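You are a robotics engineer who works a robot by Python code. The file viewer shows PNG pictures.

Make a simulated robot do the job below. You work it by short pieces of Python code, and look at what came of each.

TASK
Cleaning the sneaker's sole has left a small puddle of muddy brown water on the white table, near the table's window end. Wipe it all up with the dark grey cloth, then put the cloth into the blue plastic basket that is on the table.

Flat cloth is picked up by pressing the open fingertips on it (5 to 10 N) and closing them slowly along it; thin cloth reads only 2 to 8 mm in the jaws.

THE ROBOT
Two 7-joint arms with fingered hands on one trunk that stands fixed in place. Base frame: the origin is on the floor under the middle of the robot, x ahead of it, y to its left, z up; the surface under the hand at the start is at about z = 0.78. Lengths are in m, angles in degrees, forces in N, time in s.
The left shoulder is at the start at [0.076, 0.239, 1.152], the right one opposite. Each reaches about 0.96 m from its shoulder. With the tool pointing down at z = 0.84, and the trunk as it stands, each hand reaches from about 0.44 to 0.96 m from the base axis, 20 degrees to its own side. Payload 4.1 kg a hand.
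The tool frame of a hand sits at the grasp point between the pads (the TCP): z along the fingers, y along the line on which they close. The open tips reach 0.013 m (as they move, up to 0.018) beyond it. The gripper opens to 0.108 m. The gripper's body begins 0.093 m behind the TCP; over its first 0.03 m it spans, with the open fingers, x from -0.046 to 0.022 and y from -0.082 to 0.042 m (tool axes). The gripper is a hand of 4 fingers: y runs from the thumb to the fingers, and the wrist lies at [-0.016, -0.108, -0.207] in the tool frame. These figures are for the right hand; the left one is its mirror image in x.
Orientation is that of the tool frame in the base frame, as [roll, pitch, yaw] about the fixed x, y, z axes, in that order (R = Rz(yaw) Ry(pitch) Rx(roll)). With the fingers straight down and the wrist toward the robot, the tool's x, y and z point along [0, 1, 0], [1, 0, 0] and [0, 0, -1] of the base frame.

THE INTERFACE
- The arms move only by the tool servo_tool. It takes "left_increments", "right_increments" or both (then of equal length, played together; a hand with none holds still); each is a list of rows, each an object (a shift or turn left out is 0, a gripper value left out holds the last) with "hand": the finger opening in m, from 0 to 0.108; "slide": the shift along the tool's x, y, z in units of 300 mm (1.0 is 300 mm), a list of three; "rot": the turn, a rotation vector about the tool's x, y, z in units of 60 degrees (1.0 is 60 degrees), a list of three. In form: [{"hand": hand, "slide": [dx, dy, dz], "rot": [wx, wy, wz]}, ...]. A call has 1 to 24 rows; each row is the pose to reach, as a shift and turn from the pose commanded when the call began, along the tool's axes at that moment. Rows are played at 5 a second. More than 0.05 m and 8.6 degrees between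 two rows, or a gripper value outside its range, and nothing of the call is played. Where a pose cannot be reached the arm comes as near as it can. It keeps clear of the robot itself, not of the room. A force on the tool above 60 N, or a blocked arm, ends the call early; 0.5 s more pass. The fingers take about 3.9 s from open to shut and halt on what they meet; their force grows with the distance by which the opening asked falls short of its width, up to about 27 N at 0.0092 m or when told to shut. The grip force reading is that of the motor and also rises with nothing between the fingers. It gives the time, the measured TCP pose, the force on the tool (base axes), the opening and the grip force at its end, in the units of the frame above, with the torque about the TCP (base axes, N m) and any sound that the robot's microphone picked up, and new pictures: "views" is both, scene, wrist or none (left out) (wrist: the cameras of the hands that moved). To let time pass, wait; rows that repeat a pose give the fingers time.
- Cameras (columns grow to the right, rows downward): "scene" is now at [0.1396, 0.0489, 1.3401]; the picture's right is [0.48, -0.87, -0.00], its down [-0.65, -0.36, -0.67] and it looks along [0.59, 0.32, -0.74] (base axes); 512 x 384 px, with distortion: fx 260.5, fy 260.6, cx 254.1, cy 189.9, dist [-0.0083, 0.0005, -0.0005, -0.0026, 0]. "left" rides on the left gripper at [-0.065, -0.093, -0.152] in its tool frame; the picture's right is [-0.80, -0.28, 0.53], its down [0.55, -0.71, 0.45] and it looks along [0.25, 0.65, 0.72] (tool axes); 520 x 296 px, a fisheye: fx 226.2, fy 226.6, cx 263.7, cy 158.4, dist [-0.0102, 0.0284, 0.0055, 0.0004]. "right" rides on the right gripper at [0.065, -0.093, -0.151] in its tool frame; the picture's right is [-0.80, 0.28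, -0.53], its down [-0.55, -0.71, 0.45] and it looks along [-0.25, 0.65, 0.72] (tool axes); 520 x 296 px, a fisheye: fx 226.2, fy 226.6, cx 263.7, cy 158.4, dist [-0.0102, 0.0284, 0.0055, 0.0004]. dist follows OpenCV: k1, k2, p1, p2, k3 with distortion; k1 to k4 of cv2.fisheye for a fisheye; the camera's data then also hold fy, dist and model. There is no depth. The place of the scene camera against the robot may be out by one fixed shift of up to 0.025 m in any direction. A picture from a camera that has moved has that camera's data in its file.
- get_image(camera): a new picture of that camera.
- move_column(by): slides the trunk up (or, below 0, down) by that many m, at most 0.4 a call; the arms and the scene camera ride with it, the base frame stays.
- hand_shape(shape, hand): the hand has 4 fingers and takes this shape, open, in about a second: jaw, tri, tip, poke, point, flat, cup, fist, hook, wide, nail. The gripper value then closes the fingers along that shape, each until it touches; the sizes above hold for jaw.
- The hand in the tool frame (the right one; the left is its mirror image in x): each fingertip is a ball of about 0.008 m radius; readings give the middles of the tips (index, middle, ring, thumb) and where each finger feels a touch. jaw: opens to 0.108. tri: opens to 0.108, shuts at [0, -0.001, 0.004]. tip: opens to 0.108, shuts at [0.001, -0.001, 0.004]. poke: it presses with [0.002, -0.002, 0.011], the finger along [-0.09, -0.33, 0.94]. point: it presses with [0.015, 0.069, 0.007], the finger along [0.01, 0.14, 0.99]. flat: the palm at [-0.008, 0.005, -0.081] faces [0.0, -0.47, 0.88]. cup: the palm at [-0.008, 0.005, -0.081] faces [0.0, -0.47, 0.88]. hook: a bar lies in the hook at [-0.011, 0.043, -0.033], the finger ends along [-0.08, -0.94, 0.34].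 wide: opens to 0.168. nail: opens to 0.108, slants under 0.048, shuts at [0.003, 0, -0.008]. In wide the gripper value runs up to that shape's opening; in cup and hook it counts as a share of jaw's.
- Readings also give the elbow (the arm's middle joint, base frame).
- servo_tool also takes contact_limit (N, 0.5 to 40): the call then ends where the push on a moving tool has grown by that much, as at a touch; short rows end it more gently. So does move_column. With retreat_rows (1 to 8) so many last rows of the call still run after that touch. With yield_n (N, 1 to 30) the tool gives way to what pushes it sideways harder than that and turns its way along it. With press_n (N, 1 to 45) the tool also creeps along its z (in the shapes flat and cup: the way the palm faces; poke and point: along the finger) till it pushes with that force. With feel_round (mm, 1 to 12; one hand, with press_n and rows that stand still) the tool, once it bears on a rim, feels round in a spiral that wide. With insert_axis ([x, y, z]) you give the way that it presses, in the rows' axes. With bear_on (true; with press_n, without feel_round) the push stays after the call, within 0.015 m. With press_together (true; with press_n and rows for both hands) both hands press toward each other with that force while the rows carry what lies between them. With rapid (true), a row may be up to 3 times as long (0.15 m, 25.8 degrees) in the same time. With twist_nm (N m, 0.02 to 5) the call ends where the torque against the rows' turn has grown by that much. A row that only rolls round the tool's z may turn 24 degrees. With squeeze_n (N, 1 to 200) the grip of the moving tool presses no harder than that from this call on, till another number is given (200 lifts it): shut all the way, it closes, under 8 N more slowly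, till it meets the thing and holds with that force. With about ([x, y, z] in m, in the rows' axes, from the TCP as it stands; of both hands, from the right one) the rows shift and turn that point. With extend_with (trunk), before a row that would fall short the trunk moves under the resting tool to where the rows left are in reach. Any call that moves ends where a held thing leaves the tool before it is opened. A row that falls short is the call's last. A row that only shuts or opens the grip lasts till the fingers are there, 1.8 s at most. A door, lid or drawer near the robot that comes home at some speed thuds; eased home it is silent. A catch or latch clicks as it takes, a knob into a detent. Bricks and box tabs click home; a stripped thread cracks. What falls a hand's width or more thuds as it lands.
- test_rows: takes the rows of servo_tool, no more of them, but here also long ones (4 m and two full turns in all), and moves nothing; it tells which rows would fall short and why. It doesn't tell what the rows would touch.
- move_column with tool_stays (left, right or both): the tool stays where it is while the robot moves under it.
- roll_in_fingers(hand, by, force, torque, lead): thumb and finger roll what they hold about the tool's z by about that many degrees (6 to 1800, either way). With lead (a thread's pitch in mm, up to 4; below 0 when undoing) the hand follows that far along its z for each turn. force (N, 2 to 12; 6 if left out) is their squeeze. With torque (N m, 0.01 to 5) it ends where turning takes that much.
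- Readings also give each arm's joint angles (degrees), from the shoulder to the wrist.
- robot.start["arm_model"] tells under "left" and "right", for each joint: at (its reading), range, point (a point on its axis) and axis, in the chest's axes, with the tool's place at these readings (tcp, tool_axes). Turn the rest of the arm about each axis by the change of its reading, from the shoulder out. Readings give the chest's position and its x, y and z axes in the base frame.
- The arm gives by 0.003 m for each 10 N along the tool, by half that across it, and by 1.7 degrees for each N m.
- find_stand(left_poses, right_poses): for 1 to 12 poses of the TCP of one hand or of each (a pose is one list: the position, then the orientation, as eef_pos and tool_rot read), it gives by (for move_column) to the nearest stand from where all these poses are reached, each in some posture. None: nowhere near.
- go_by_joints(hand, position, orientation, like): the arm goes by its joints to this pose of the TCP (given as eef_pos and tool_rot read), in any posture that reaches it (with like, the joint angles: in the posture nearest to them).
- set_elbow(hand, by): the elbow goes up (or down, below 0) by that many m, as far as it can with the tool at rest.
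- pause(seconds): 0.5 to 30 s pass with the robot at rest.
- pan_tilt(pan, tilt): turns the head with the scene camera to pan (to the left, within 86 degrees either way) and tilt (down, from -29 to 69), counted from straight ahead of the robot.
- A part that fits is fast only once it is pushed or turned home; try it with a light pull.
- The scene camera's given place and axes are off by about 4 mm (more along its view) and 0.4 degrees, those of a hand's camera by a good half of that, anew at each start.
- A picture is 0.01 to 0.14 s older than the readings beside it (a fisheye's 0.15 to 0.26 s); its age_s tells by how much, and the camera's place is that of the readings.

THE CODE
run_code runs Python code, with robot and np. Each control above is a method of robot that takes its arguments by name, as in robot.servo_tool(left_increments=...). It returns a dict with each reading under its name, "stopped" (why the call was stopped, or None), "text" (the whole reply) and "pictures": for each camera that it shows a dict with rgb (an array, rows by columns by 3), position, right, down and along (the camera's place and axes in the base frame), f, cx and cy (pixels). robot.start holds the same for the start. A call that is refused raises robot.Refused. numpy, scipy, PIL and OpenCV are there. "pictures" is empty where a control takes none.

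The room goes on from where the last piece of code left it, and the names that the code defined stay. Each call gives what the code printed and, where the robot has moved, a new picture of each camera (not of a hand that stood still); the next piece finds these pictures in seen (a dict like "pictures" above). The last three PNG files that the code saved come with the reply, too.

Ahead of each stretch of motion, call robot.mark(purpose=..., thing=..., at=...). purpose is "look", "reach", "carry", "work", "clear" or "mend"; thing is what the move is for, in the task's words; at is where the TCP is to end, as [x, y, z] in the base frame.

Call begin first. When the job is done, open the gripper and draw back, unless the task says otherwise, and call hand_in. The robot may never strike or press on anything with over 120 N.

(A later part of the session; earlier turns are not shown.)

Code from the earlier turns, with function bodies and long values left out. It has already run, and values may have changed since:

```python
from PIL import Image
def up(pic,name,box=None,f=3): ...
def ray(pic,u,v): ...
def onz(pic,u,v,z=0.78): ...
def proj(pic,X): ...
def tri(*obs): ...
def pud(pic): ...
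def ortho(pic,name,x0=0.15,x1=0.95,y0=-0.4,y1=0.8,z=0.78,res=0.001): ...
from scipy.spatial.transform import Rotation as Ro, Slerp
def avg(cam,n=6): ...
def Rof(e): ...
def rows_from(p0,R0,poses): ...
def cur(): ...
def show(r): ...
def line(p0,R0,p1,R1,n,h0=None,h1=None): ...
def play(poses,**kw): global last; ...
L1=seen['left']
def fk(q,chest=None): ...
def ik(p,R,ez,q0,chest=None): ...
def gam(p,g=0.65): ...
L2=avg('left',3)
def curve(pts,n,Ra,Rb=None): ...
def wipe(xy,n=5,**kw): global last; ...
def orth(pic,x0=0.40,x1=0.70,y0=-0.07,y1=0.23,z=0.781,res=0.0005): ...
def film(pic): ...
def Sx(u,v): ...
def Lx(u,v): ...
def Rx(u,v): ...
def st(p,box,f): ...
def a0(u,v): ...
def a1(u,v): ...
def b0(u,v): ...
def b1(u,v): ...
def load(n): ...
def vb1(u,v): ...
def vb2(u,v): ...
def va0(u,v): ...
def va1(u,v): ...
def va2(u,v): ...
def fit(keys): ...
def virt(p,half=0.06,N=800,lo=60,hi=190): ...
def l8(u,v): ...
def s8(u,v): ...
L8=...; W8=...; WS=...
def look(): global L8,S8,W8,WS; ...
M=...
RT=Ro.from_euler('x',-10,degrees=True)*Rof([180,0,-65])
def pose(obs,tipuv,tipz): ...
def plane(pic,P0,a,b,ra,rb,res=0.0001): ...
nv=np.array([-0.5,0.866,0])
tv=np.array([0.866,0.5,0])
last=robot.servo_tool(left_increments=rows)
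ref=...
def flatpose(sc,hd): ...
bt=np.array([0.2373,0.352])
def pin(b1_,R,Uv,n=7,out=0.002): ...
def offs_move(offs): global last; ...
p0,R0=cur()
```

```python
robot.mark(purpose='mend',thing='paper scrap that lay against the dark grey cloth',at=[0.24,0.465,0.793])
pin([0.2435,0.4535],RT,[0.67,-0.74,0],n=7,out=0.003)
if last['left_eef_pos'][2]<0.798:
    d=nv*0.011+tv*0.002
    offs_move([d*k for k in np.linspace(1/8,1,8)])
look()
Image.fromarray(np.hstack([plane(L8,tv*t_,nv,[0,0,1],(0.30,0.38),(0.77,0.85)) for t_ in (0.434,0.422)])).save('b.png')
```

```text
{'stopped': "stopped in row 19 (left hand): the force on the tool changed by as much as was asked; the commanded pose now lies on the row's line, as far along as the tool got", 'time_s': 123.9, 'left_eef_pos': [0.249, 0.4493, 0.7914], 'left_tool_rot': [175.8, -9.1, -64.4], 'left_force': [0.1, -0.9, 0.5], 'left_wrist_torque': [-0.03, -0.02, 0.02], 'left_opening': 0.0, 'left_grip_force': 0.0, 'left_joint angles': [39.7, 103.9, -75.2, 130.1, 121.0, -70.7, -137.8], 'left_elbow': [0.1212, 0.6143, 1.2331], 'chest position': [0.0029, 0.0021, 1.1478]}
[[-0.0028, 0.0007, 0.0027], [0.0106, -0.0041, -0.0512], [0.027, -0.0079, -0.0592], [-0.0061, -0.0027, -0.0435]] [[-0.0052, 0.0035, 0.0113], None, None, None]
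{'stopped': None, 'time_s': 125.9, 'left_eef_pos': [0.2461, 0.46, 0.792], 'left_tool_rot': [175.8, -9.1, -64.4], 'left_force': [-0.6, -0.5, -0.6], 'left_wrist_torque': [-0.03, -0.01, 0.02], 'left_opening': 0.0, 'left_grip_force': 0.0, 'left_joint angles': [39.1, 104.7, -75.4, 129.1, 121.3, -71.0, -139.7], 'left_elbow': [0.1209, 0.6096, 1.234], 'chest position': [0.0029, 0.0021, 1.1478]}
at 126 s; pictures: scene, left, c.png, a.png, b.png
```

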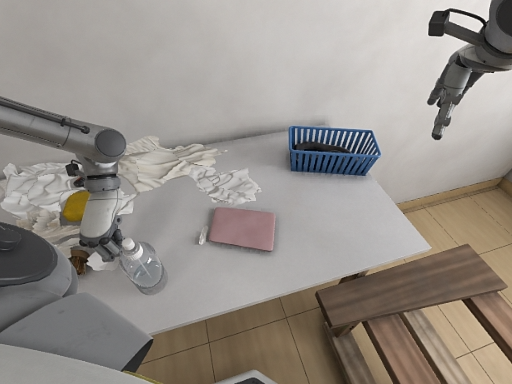

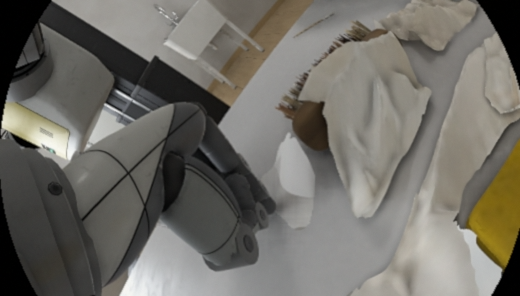

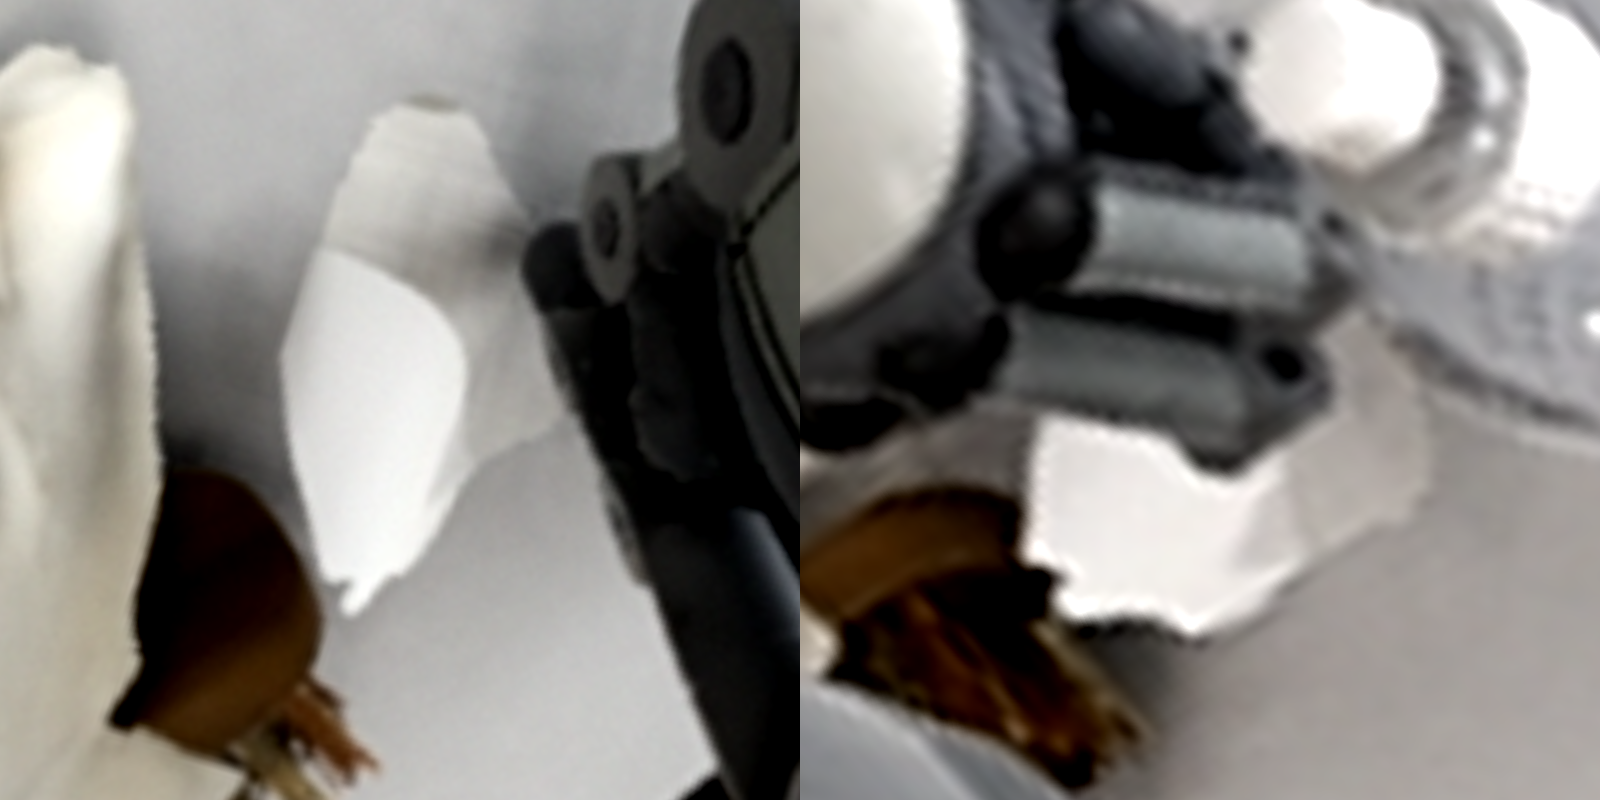

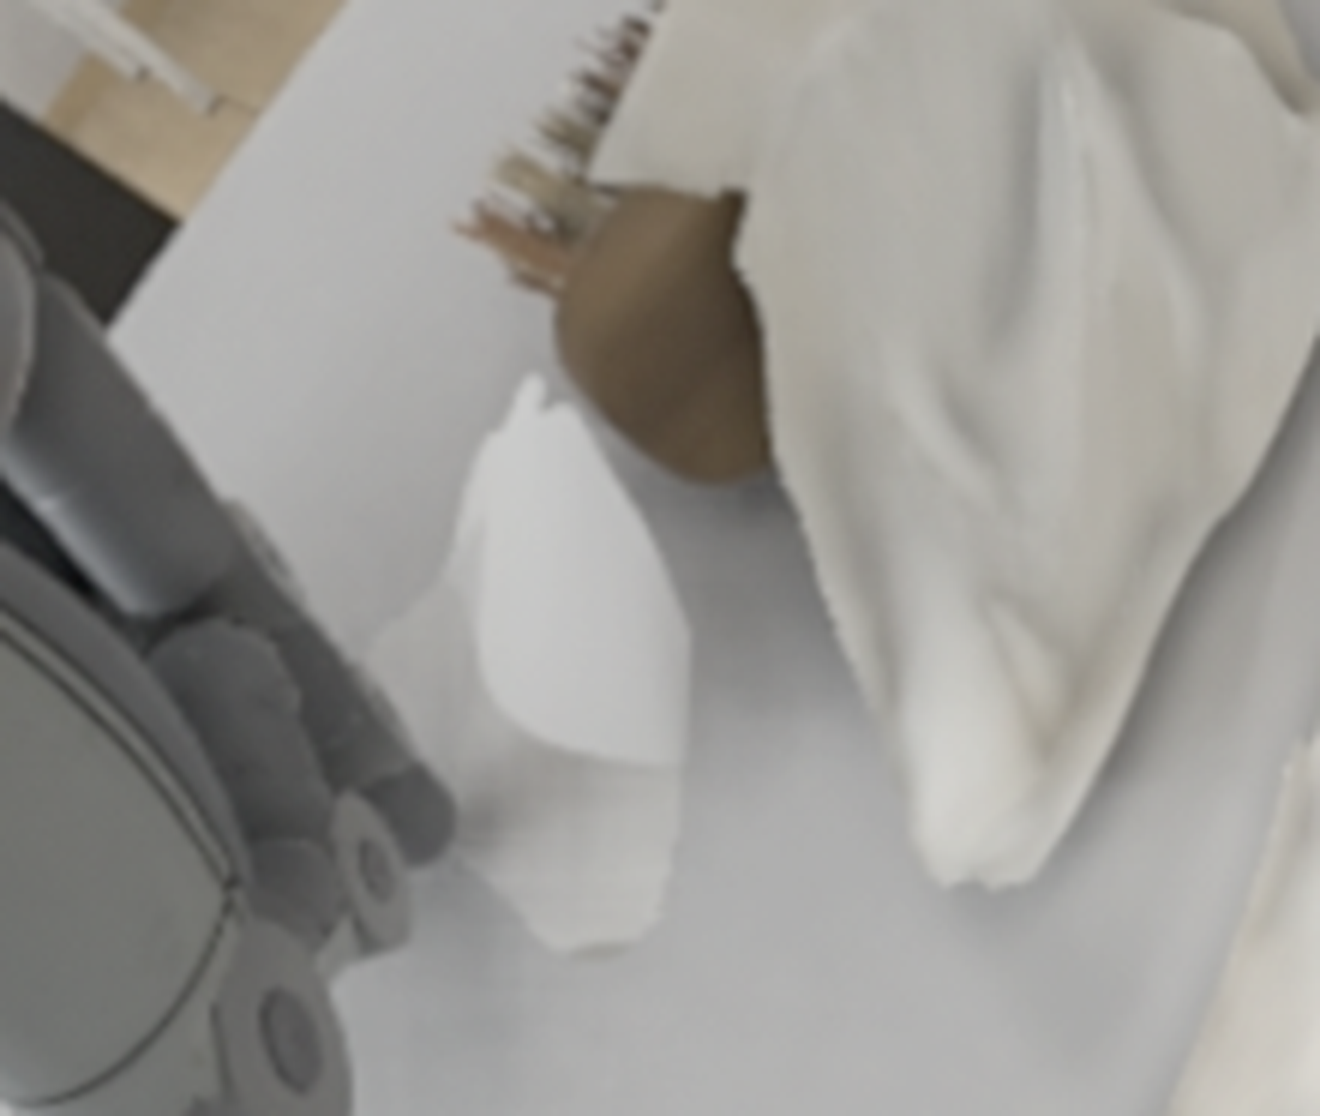

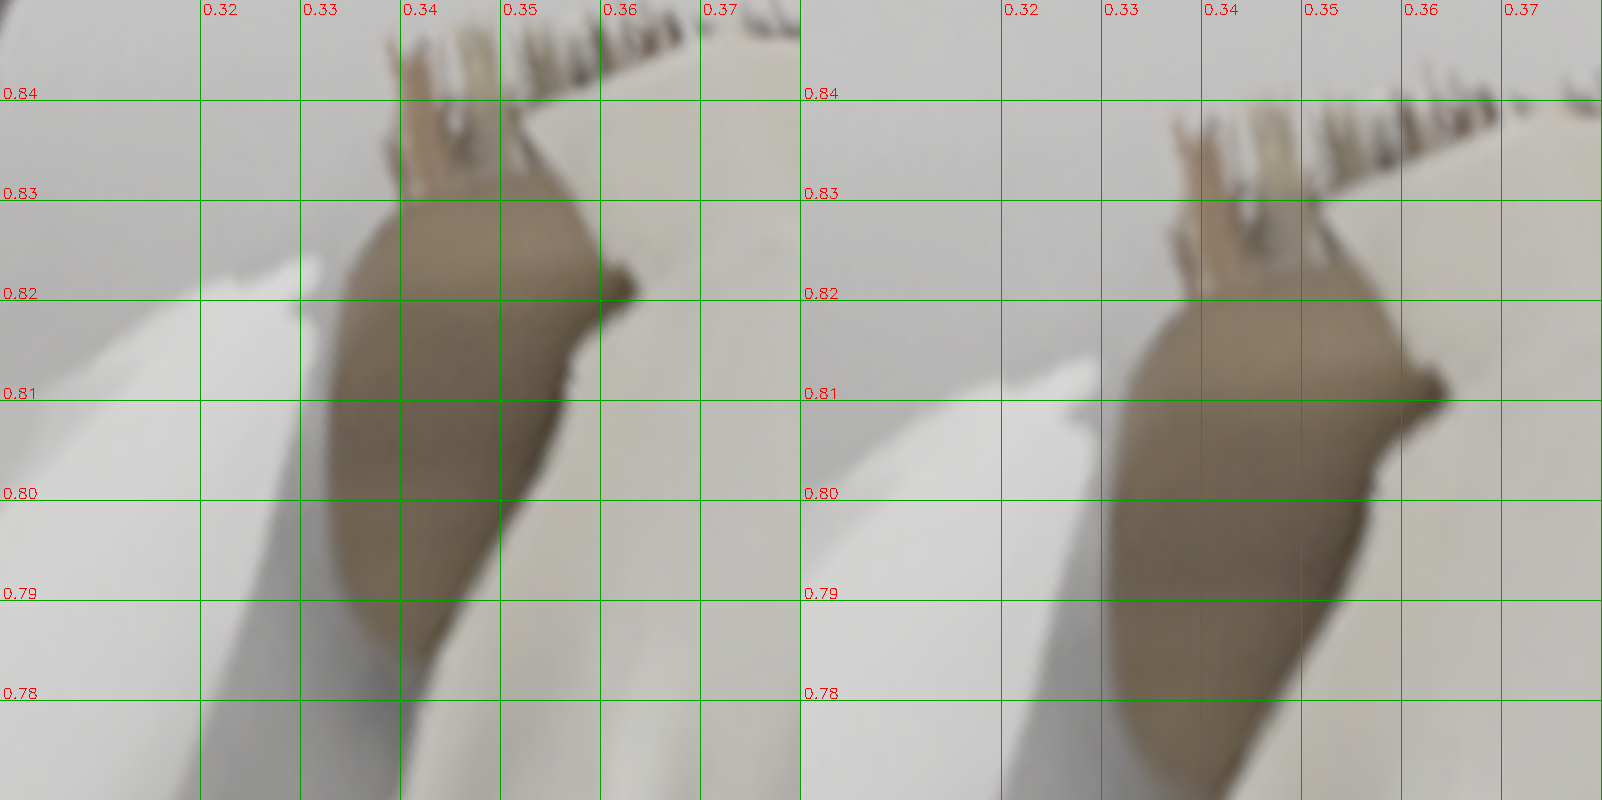

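```python
pose({'notch':((350,580),(1063,577)),'ntip':((348,616),(1057,608)),'corner':((408,574),(1192,638)),'concave':((480,465),(1335,553)),'nleft':((325,583),(1025,558))},(408,96),0.784)
d=nv*0.0035
offs_move([d*k for k in np.linspace(1/4,1,4)]+[d+[0,0,z] for z in (0.001,0.002,0.003,0.004,0.005,0.0065,0.008,0.01,0.012,0.015,0.019,0.023,0.027)])
look()
Image.fromarray(np.hstack([plane(L8,tv*t_,nv,[0,0,1],(0.30,0.38),(0.77,0.85)) for t_ in (0.434,0.422)])).save('b.png')
```

```text
notch [0.1988 0.4945 0.8084] [0.0033, 0.0033] to old [-0.0007  0.008   0.0065] n 0.3288
ntip [0.1937 0.4939 0.81  ] [0.0029, 0.0029] to old [-0.0011  0.0067  0.007 ] n 0.3309
corner [0.1913 0.4765 0.7993] [0.0031, 0.0031] to old [-0.0032  0.0108  0.0059] n 0.317
concave [0.2055 0.4602 0.7887] [0.0027, 0.0027] to old [-0.0045  0.0124  0.0052] n 0.2958
nleft [0.201  0.5003 0.8108] [0.003, 0.003] to old  n 0.3328
tip [0.2674 0.4916 0.784 ]
turn 9.1 [-6.4 -6.3 -1.7] 0.0041 [ 0.0029 -0.0105 -0.005 ]
{'stopped': None, 'time_s': 129.6, 'left_eef_pos': [0.2418, 0.4637, 0.8195], 'left_tool_rot': [175.8, -9.0, -64.5], 'left_force': [0.6, 0.6, -0.1], 'left_wrist_torque': [-0.02, -0.04, 0.01], 'left_opening': 0.0, 'left_grip_force': 0.0, 'left_joint angles': [40.3, 108.2, -73.7, 130.6, 124.1, -73.4, -140.5], 'left_elbow': [0.107, 0.607, 1.2555], 'chest position': [0.0028, 0.0021, 1.1478]}
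at 130 s; pictures: scene, left, c.png, a.png, b.png
```

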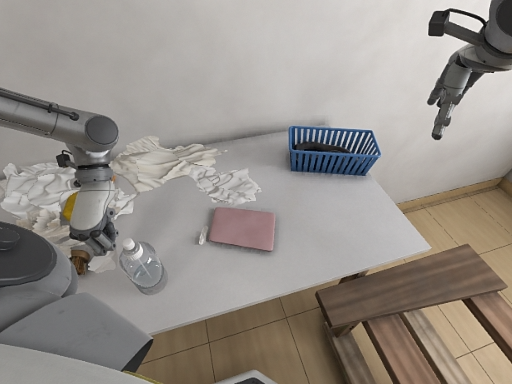

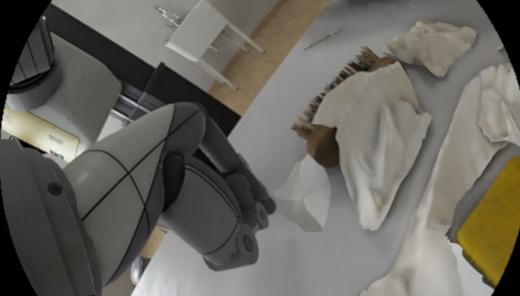

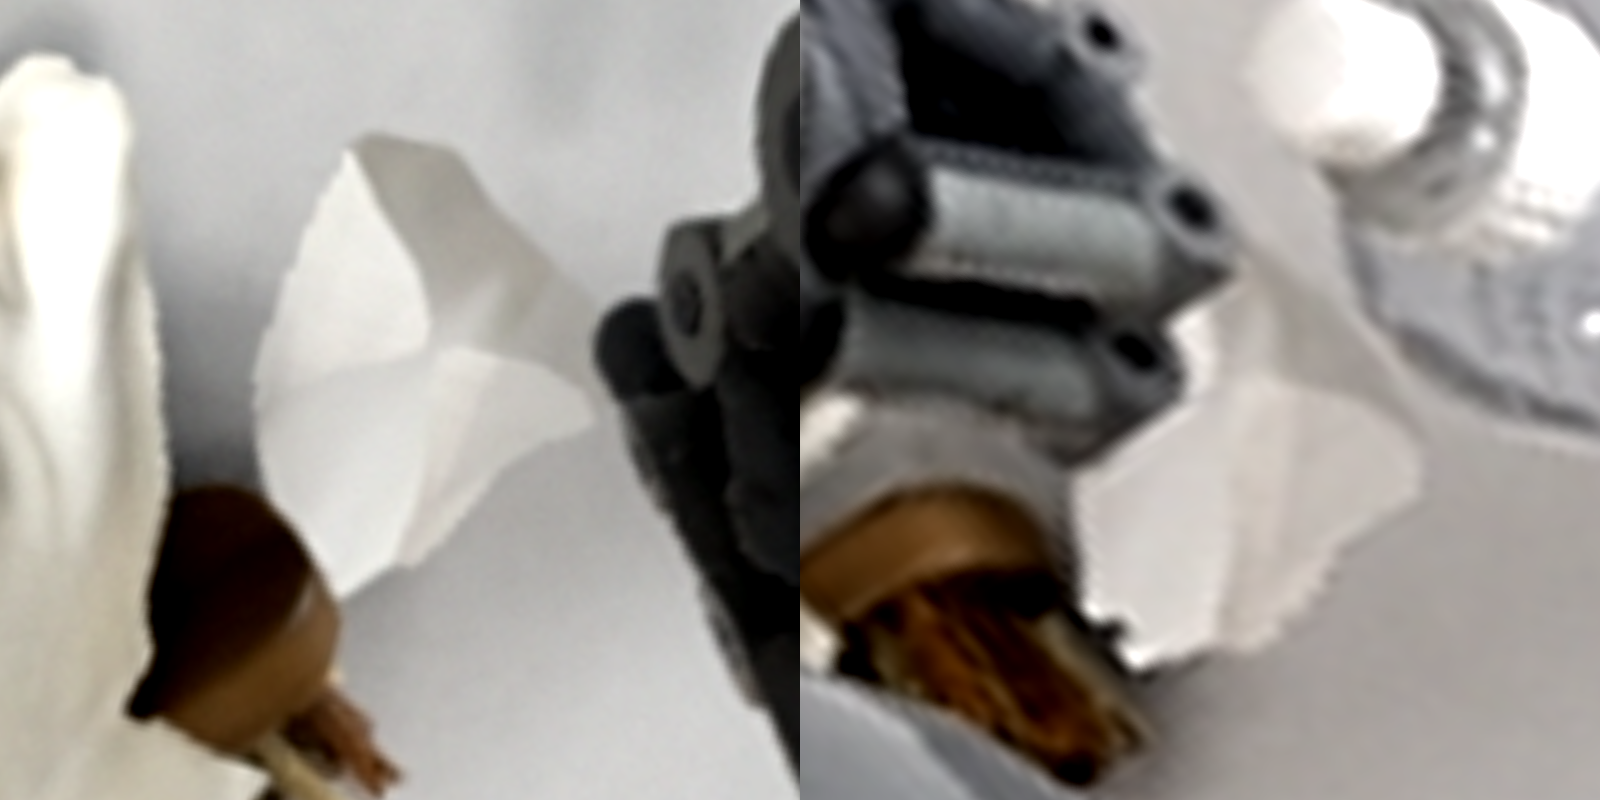

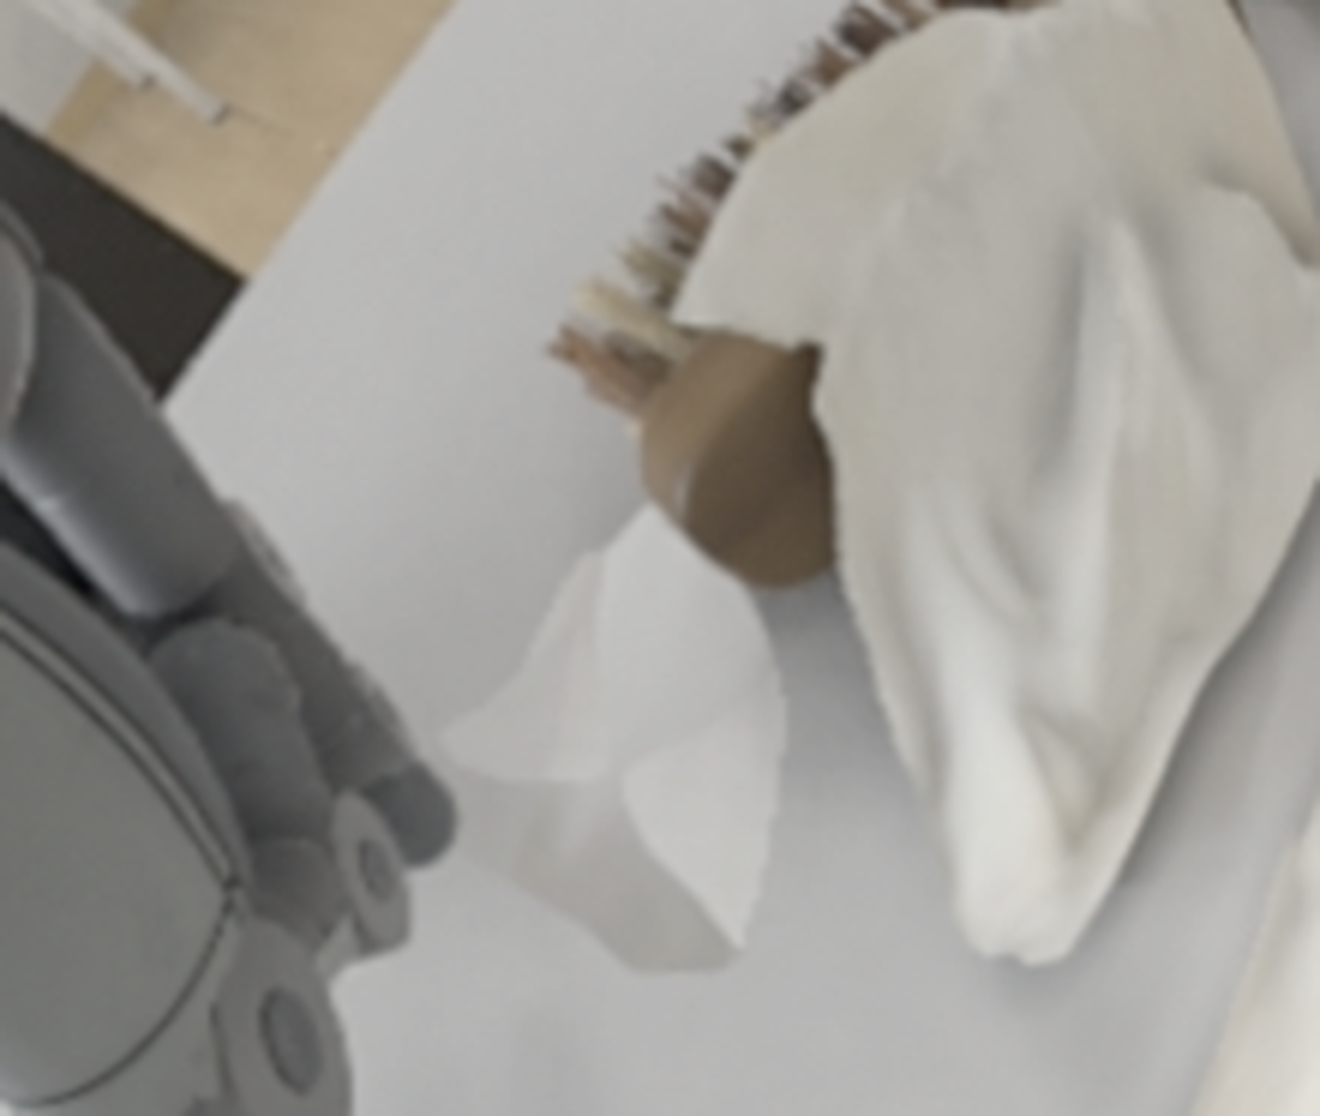

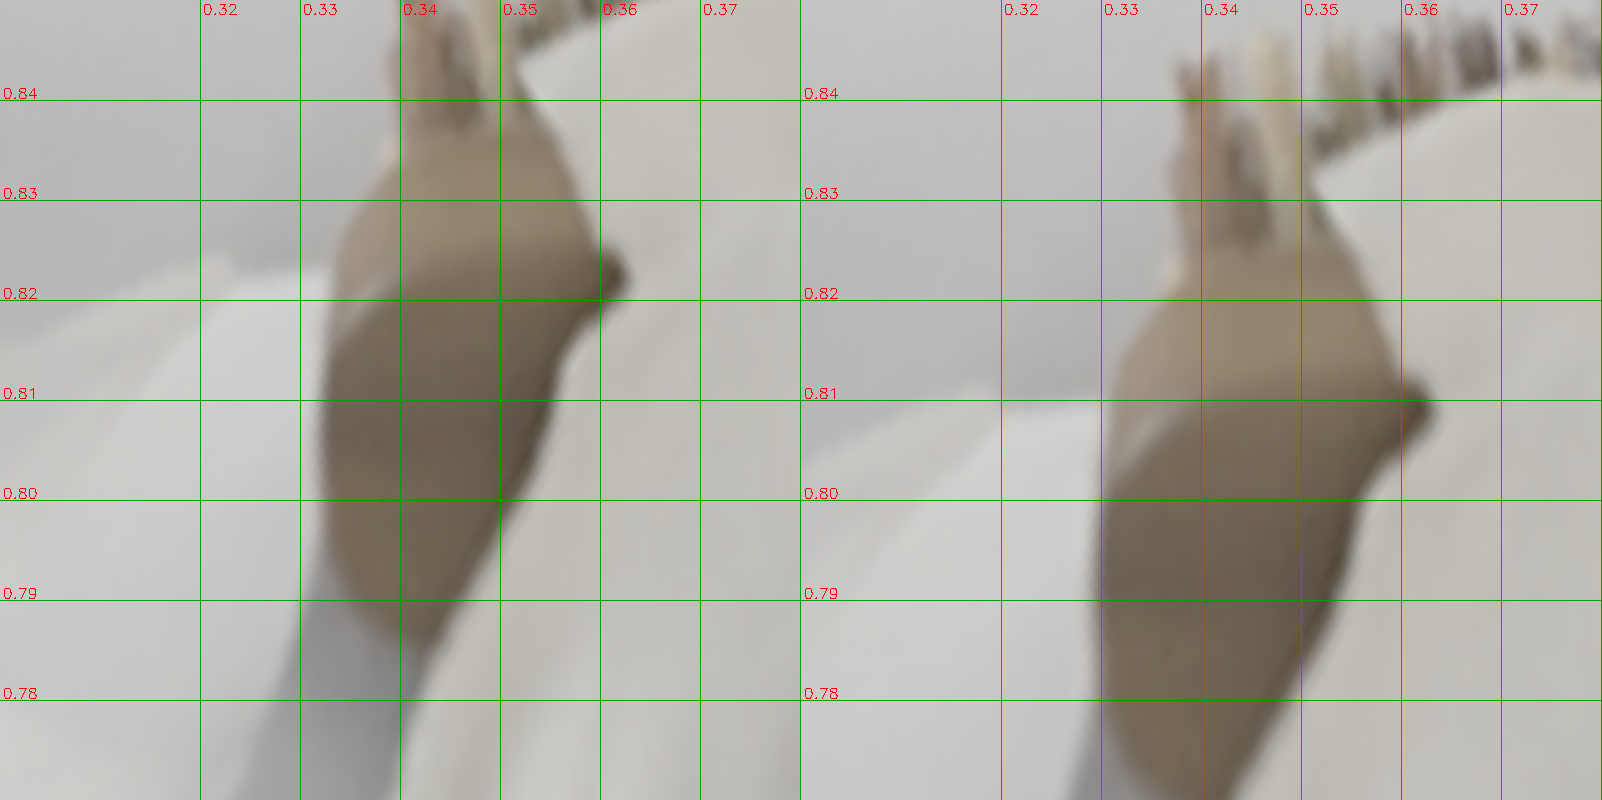

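```python
now,th=flatpose({'ntip':(1135,668),'corner':(1255,653),'right':(1424,468),'notch':(1125,627)},{'tip':(357,137),'corner':(416,568),'right':(606,410),'edge':(553,265)})
```

```text
[[0.1886 0.4913 0.7938]
 [0.191  0.4739 0.7883]
 [0.2251 0.4451 0.7965]
 [0.1933 0.4945 0.7945]
 [0.264  0.5018 0.7961]
 [0.1905 0.4698 0.7883]
 [0.2239 0.4465 0.7965]
 [0.2494 0.4679 0.8003]]
yaw vs first flat pose 2.499345591752723
notch [0.1932 0.4923 0.7945] n,t 0.3297 0.4135
ntip [0.1885 0.4901 0.7938] n,t 0.3301 0.4083
corner [0.1913 0.4731 0.7883] n,t 0.314 0.4022
tip [0.2656 0.5019 0.7961] n,t 0.3019 0.4809
edge [0.2465 0.4685 0.8003] n,t 0.2824 0.4477
right [0.2246 0.4459 0.7965] n,t 0.2739 0.4174
right2 [0.232  0.4498 0.8024] n,t 0.2735 0.4258
crease [0.232  0.4679 0.7909] n,t 0.2892 0.4349
nleft [0.1925 0.4985 0.7945] n,t 0.3354 0.416
at 130 s; pictures: none, as the robot has not moved
```

```python
robot.mark(purpose='mend',thing='paper scrap that lay against the dark grey cloth',at=[0.232,0.468,0.791])
pin([0.235,0.456],RT,[0.8,-0.6,0],n=4,out=0.003)
if last['left_eef_pos'][2]<0.798:
    d=np.array([-0.006,0.012,0])
    offs_move([np.array([0,0,-0.0015])]+[d*k+[0,0,-0.0015] for k in np.linspace(1/8,1,8)])
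print(last['left_fingertips'],last.get('left_touch'))
look()
Image.fromarray(np.hstack([plane(L8,tv*t_,nv,[0,0,1],(0.30,0.38),(0.77,0.85)) for t_ in (0.434,0.422)])).save('b.png')
```

```text
{'stopped': "stopped in row 16 (left hand): the force on the tool changed by as much as was asked; the commanded pose now lies on the row's line, as far along as the tool got", 'time_s': 133.4, 'left_eef_pos': [0.2373, 0.4537, 0.7921], 'left_tool_rot': [175.7, -9.1, -64.9], 'left_force': [-1.1, 0.6, 2.1], 'left_wrist_torque': [-0.02, 0.04, 0.03], 'left_opening': 0.0, 'left_grip_force': 0.0, 'left_joint angles': [38.0, 105.0, -74.8, 131.1, 120.4, -70.1, -138.7], 'left_elbow': [0.1168, 0.6091, 1.2367], 'chest position': [0.0028, 0.0021, 1.1478]}
[[-0.0012, -0.0003, 0.0039], [0.0106, -0.0041, -0.0512], [0.027, -0.0079, -0.0592], [-0.0051, -0.0032, -0.0432]] [[-0.0055, 0.0032, 0.0121], None, None, None]
{'stopped': None, 'time_s': 135.8, 'left_eef_pos': [0.2326, 0.463, 0.7906], 'left_tool_rot': [175.7, -9.1, -64.9], 'left_force': [0.2, 0.9, 1.6], 'left_wrist_torque': [-0.03, 0.0, -0.01], 'left_opening': 0.0, 'left_grip_force': 0.1, 'left_joint angles': [37.2, 105.9, -75.1, 130.1, 120.6, -70.2, -140.9], 'left_elbow': [0.1132, 0.6112, 1.2408], 'chest position': [0.0027, 0.002, 1.1478]}
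[[-0.0034, -0.001, 0.004], [0.0106, -0.0041, -0.0512], [0.027, -0.0079, -0.0592], [-0.0065, -0.0037, -0.0441]] [[-0.0051, 0.0025, 0.0108], None, None, None]
at 136 s; pictures: scene, left, c.png, a.png, b.png
```

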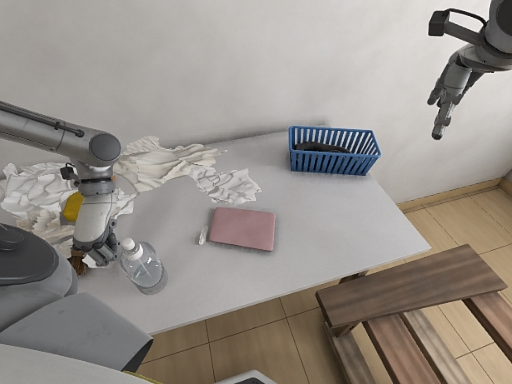

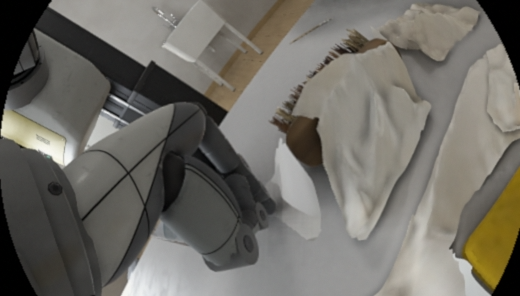

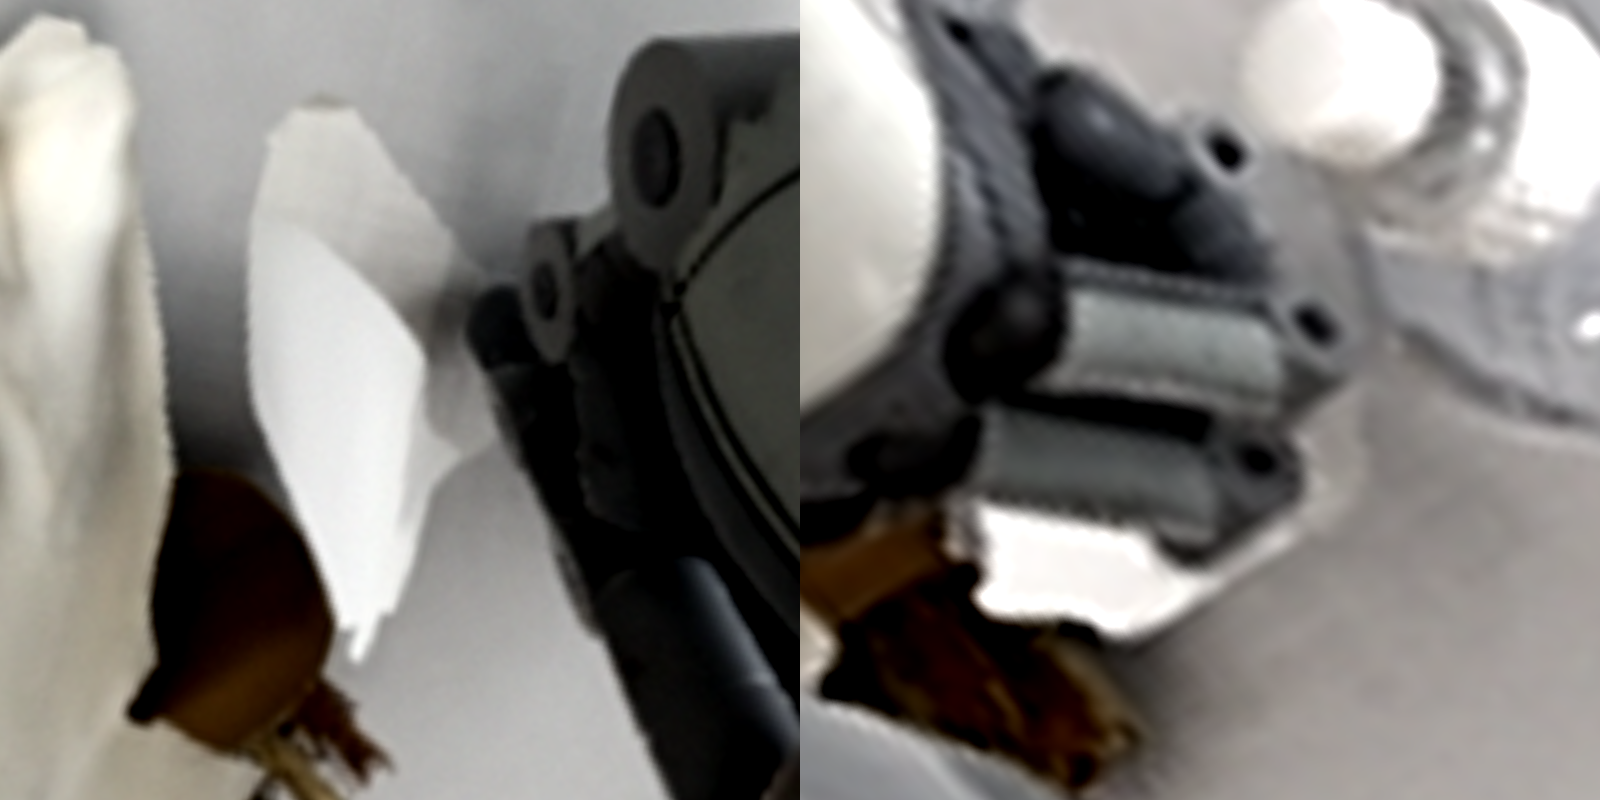

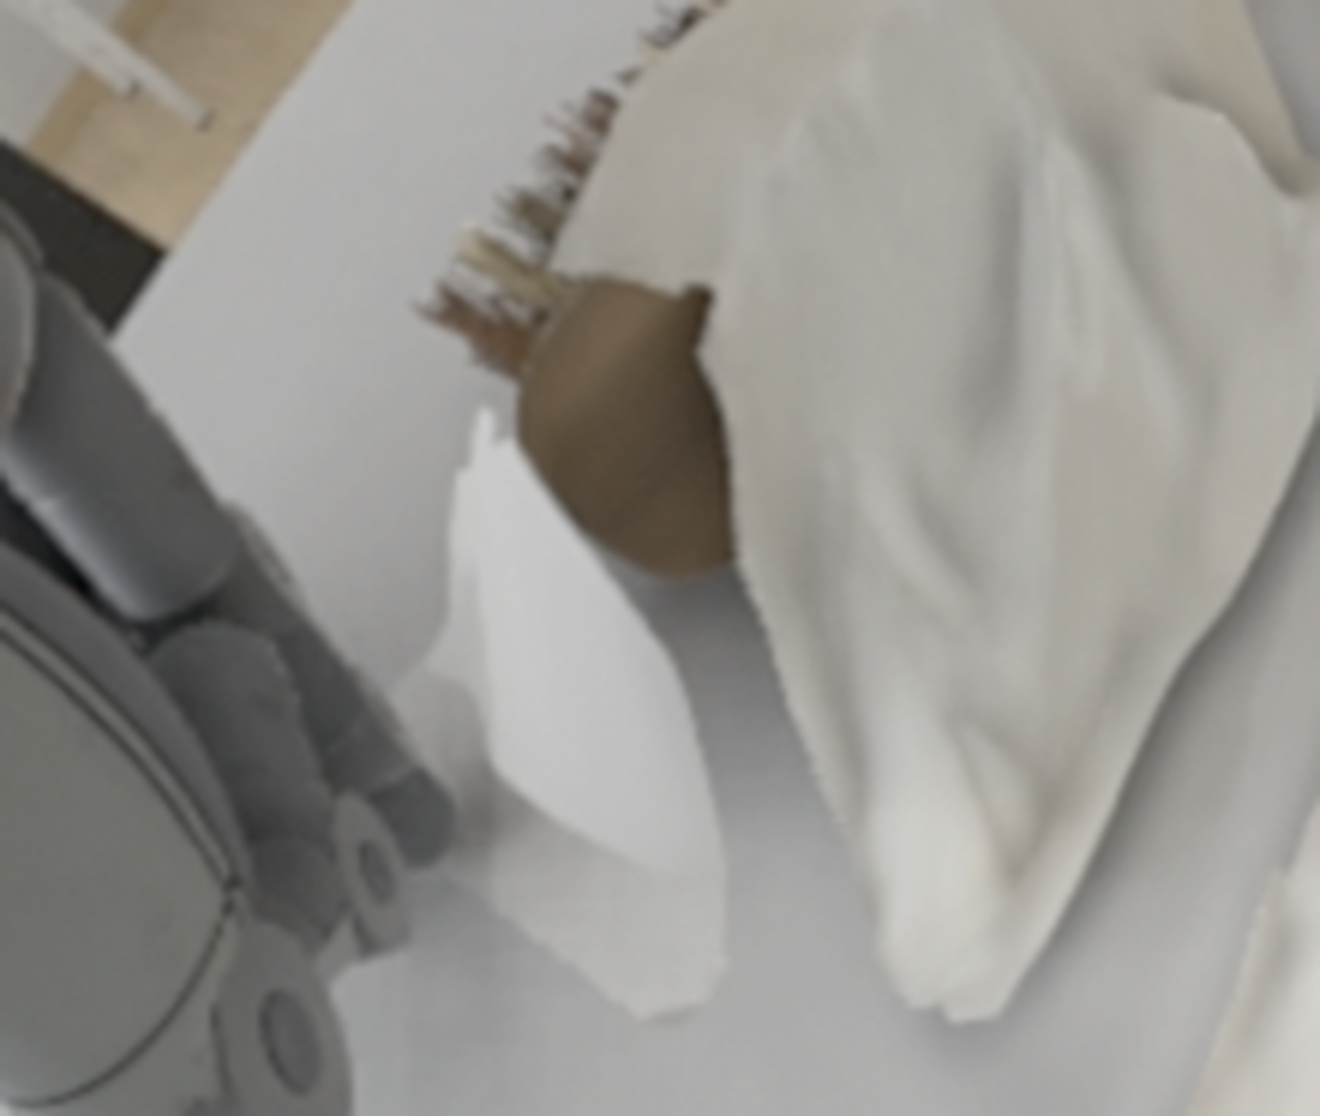

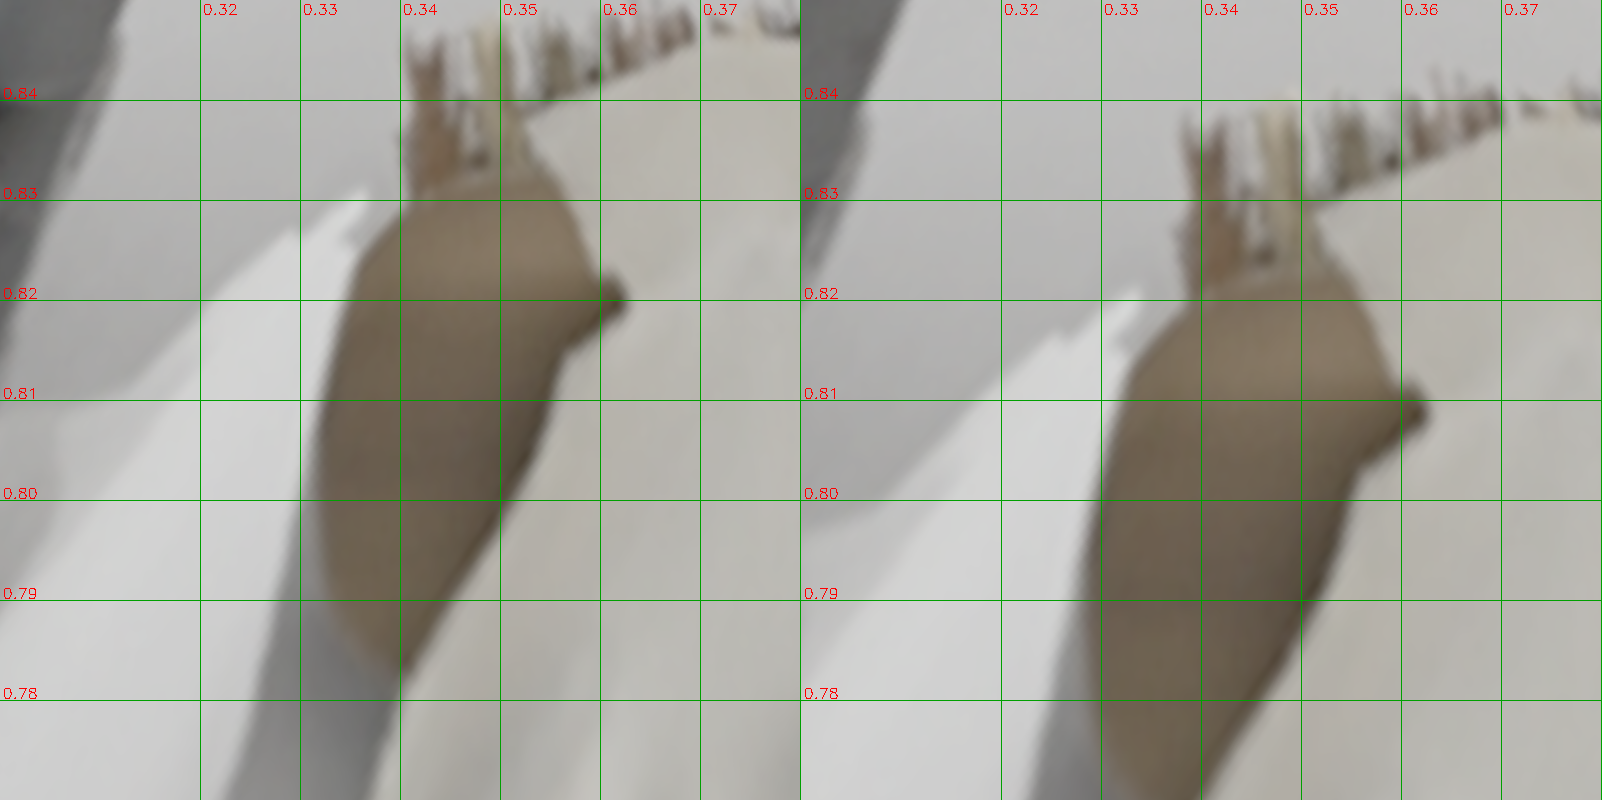

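```python
pose({'notch':((353,630),(980,570)),'ntip':((355,663),(975,603)),'corner':((397,607),(1120,640)),'concave':((440,482),(1285,550))},(320,95),0.784)
d=np.array([-0.003,0.0035,0])
offs_move([d*k for k in np.linspace(1/4,1,4)])
print(last['left_fingertips'],last.get('left_touch'))
look()
Image.fromarray(np.hstack([plane(L8,tv*t_,nv,[0,0,1],(0.30,0.38),(0.77,0.85)) for t_ in (0.434,0.422)])).save('b.png')
```

```text
notch [0.1986 0.5013 0.8191] [0.0036, 0.0036] to old [-0.0005  0.0012 -0.0042] n 0.3348
ntip [0.1937 0.5003 0.8203] [0.0038, 0.0038] to old [-0.0011  0.0003 -0.0033] n 0.3364
corner [0.1907 0.4838 0.8063] [0.004, 0.004] to old [-0.0026  0.0035 -0.0011] n 0.3236
concave [0.2051 0.4687 0.7904] [0.0021, 0.0021] to old [-0.0041  0.0039  0.0035] n 0.3033
tip [0.2654 0.5043 0.784 ]
turn 3.1 [ 2.9  0.9 -0. ] 0.0071 [ 0.0023 -0.0022  0.001 ]
{'stopped': None, 'time_s': 137.1, 'left_eef_pos': [0.2296, 0.4673, 0.7912], 'left_tool_rot': [175.8, -8.9, -64.9], 'left_force': [1.2, -0.9, 5.4], 'left_wrist_torque': [-0.03, -0.02, 0.01], 'left_opening': 0.0, 'left_grip_force': 0.0, 'left_joint angles': [36.9, 106.4, -75.2, 129.9, 120.7, -70.2, -141.7], 'left_elbow': [0.1107, 0.6105, 1.2446], 'chest position': [0.0041, 0.0007, 1.1492]}
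[[-0.002, 0.0014, 0.0037], [0.0106, -0.0041, -0.0512], [0.027, -0.0079, -0.0592], [-0.0065, -0.0028, -0.0437]] [[-0.0054, 0.0047, 0.0124], None, None, None]
at 137 s; pictures: scene, left, c.png, a.png, b.png
```

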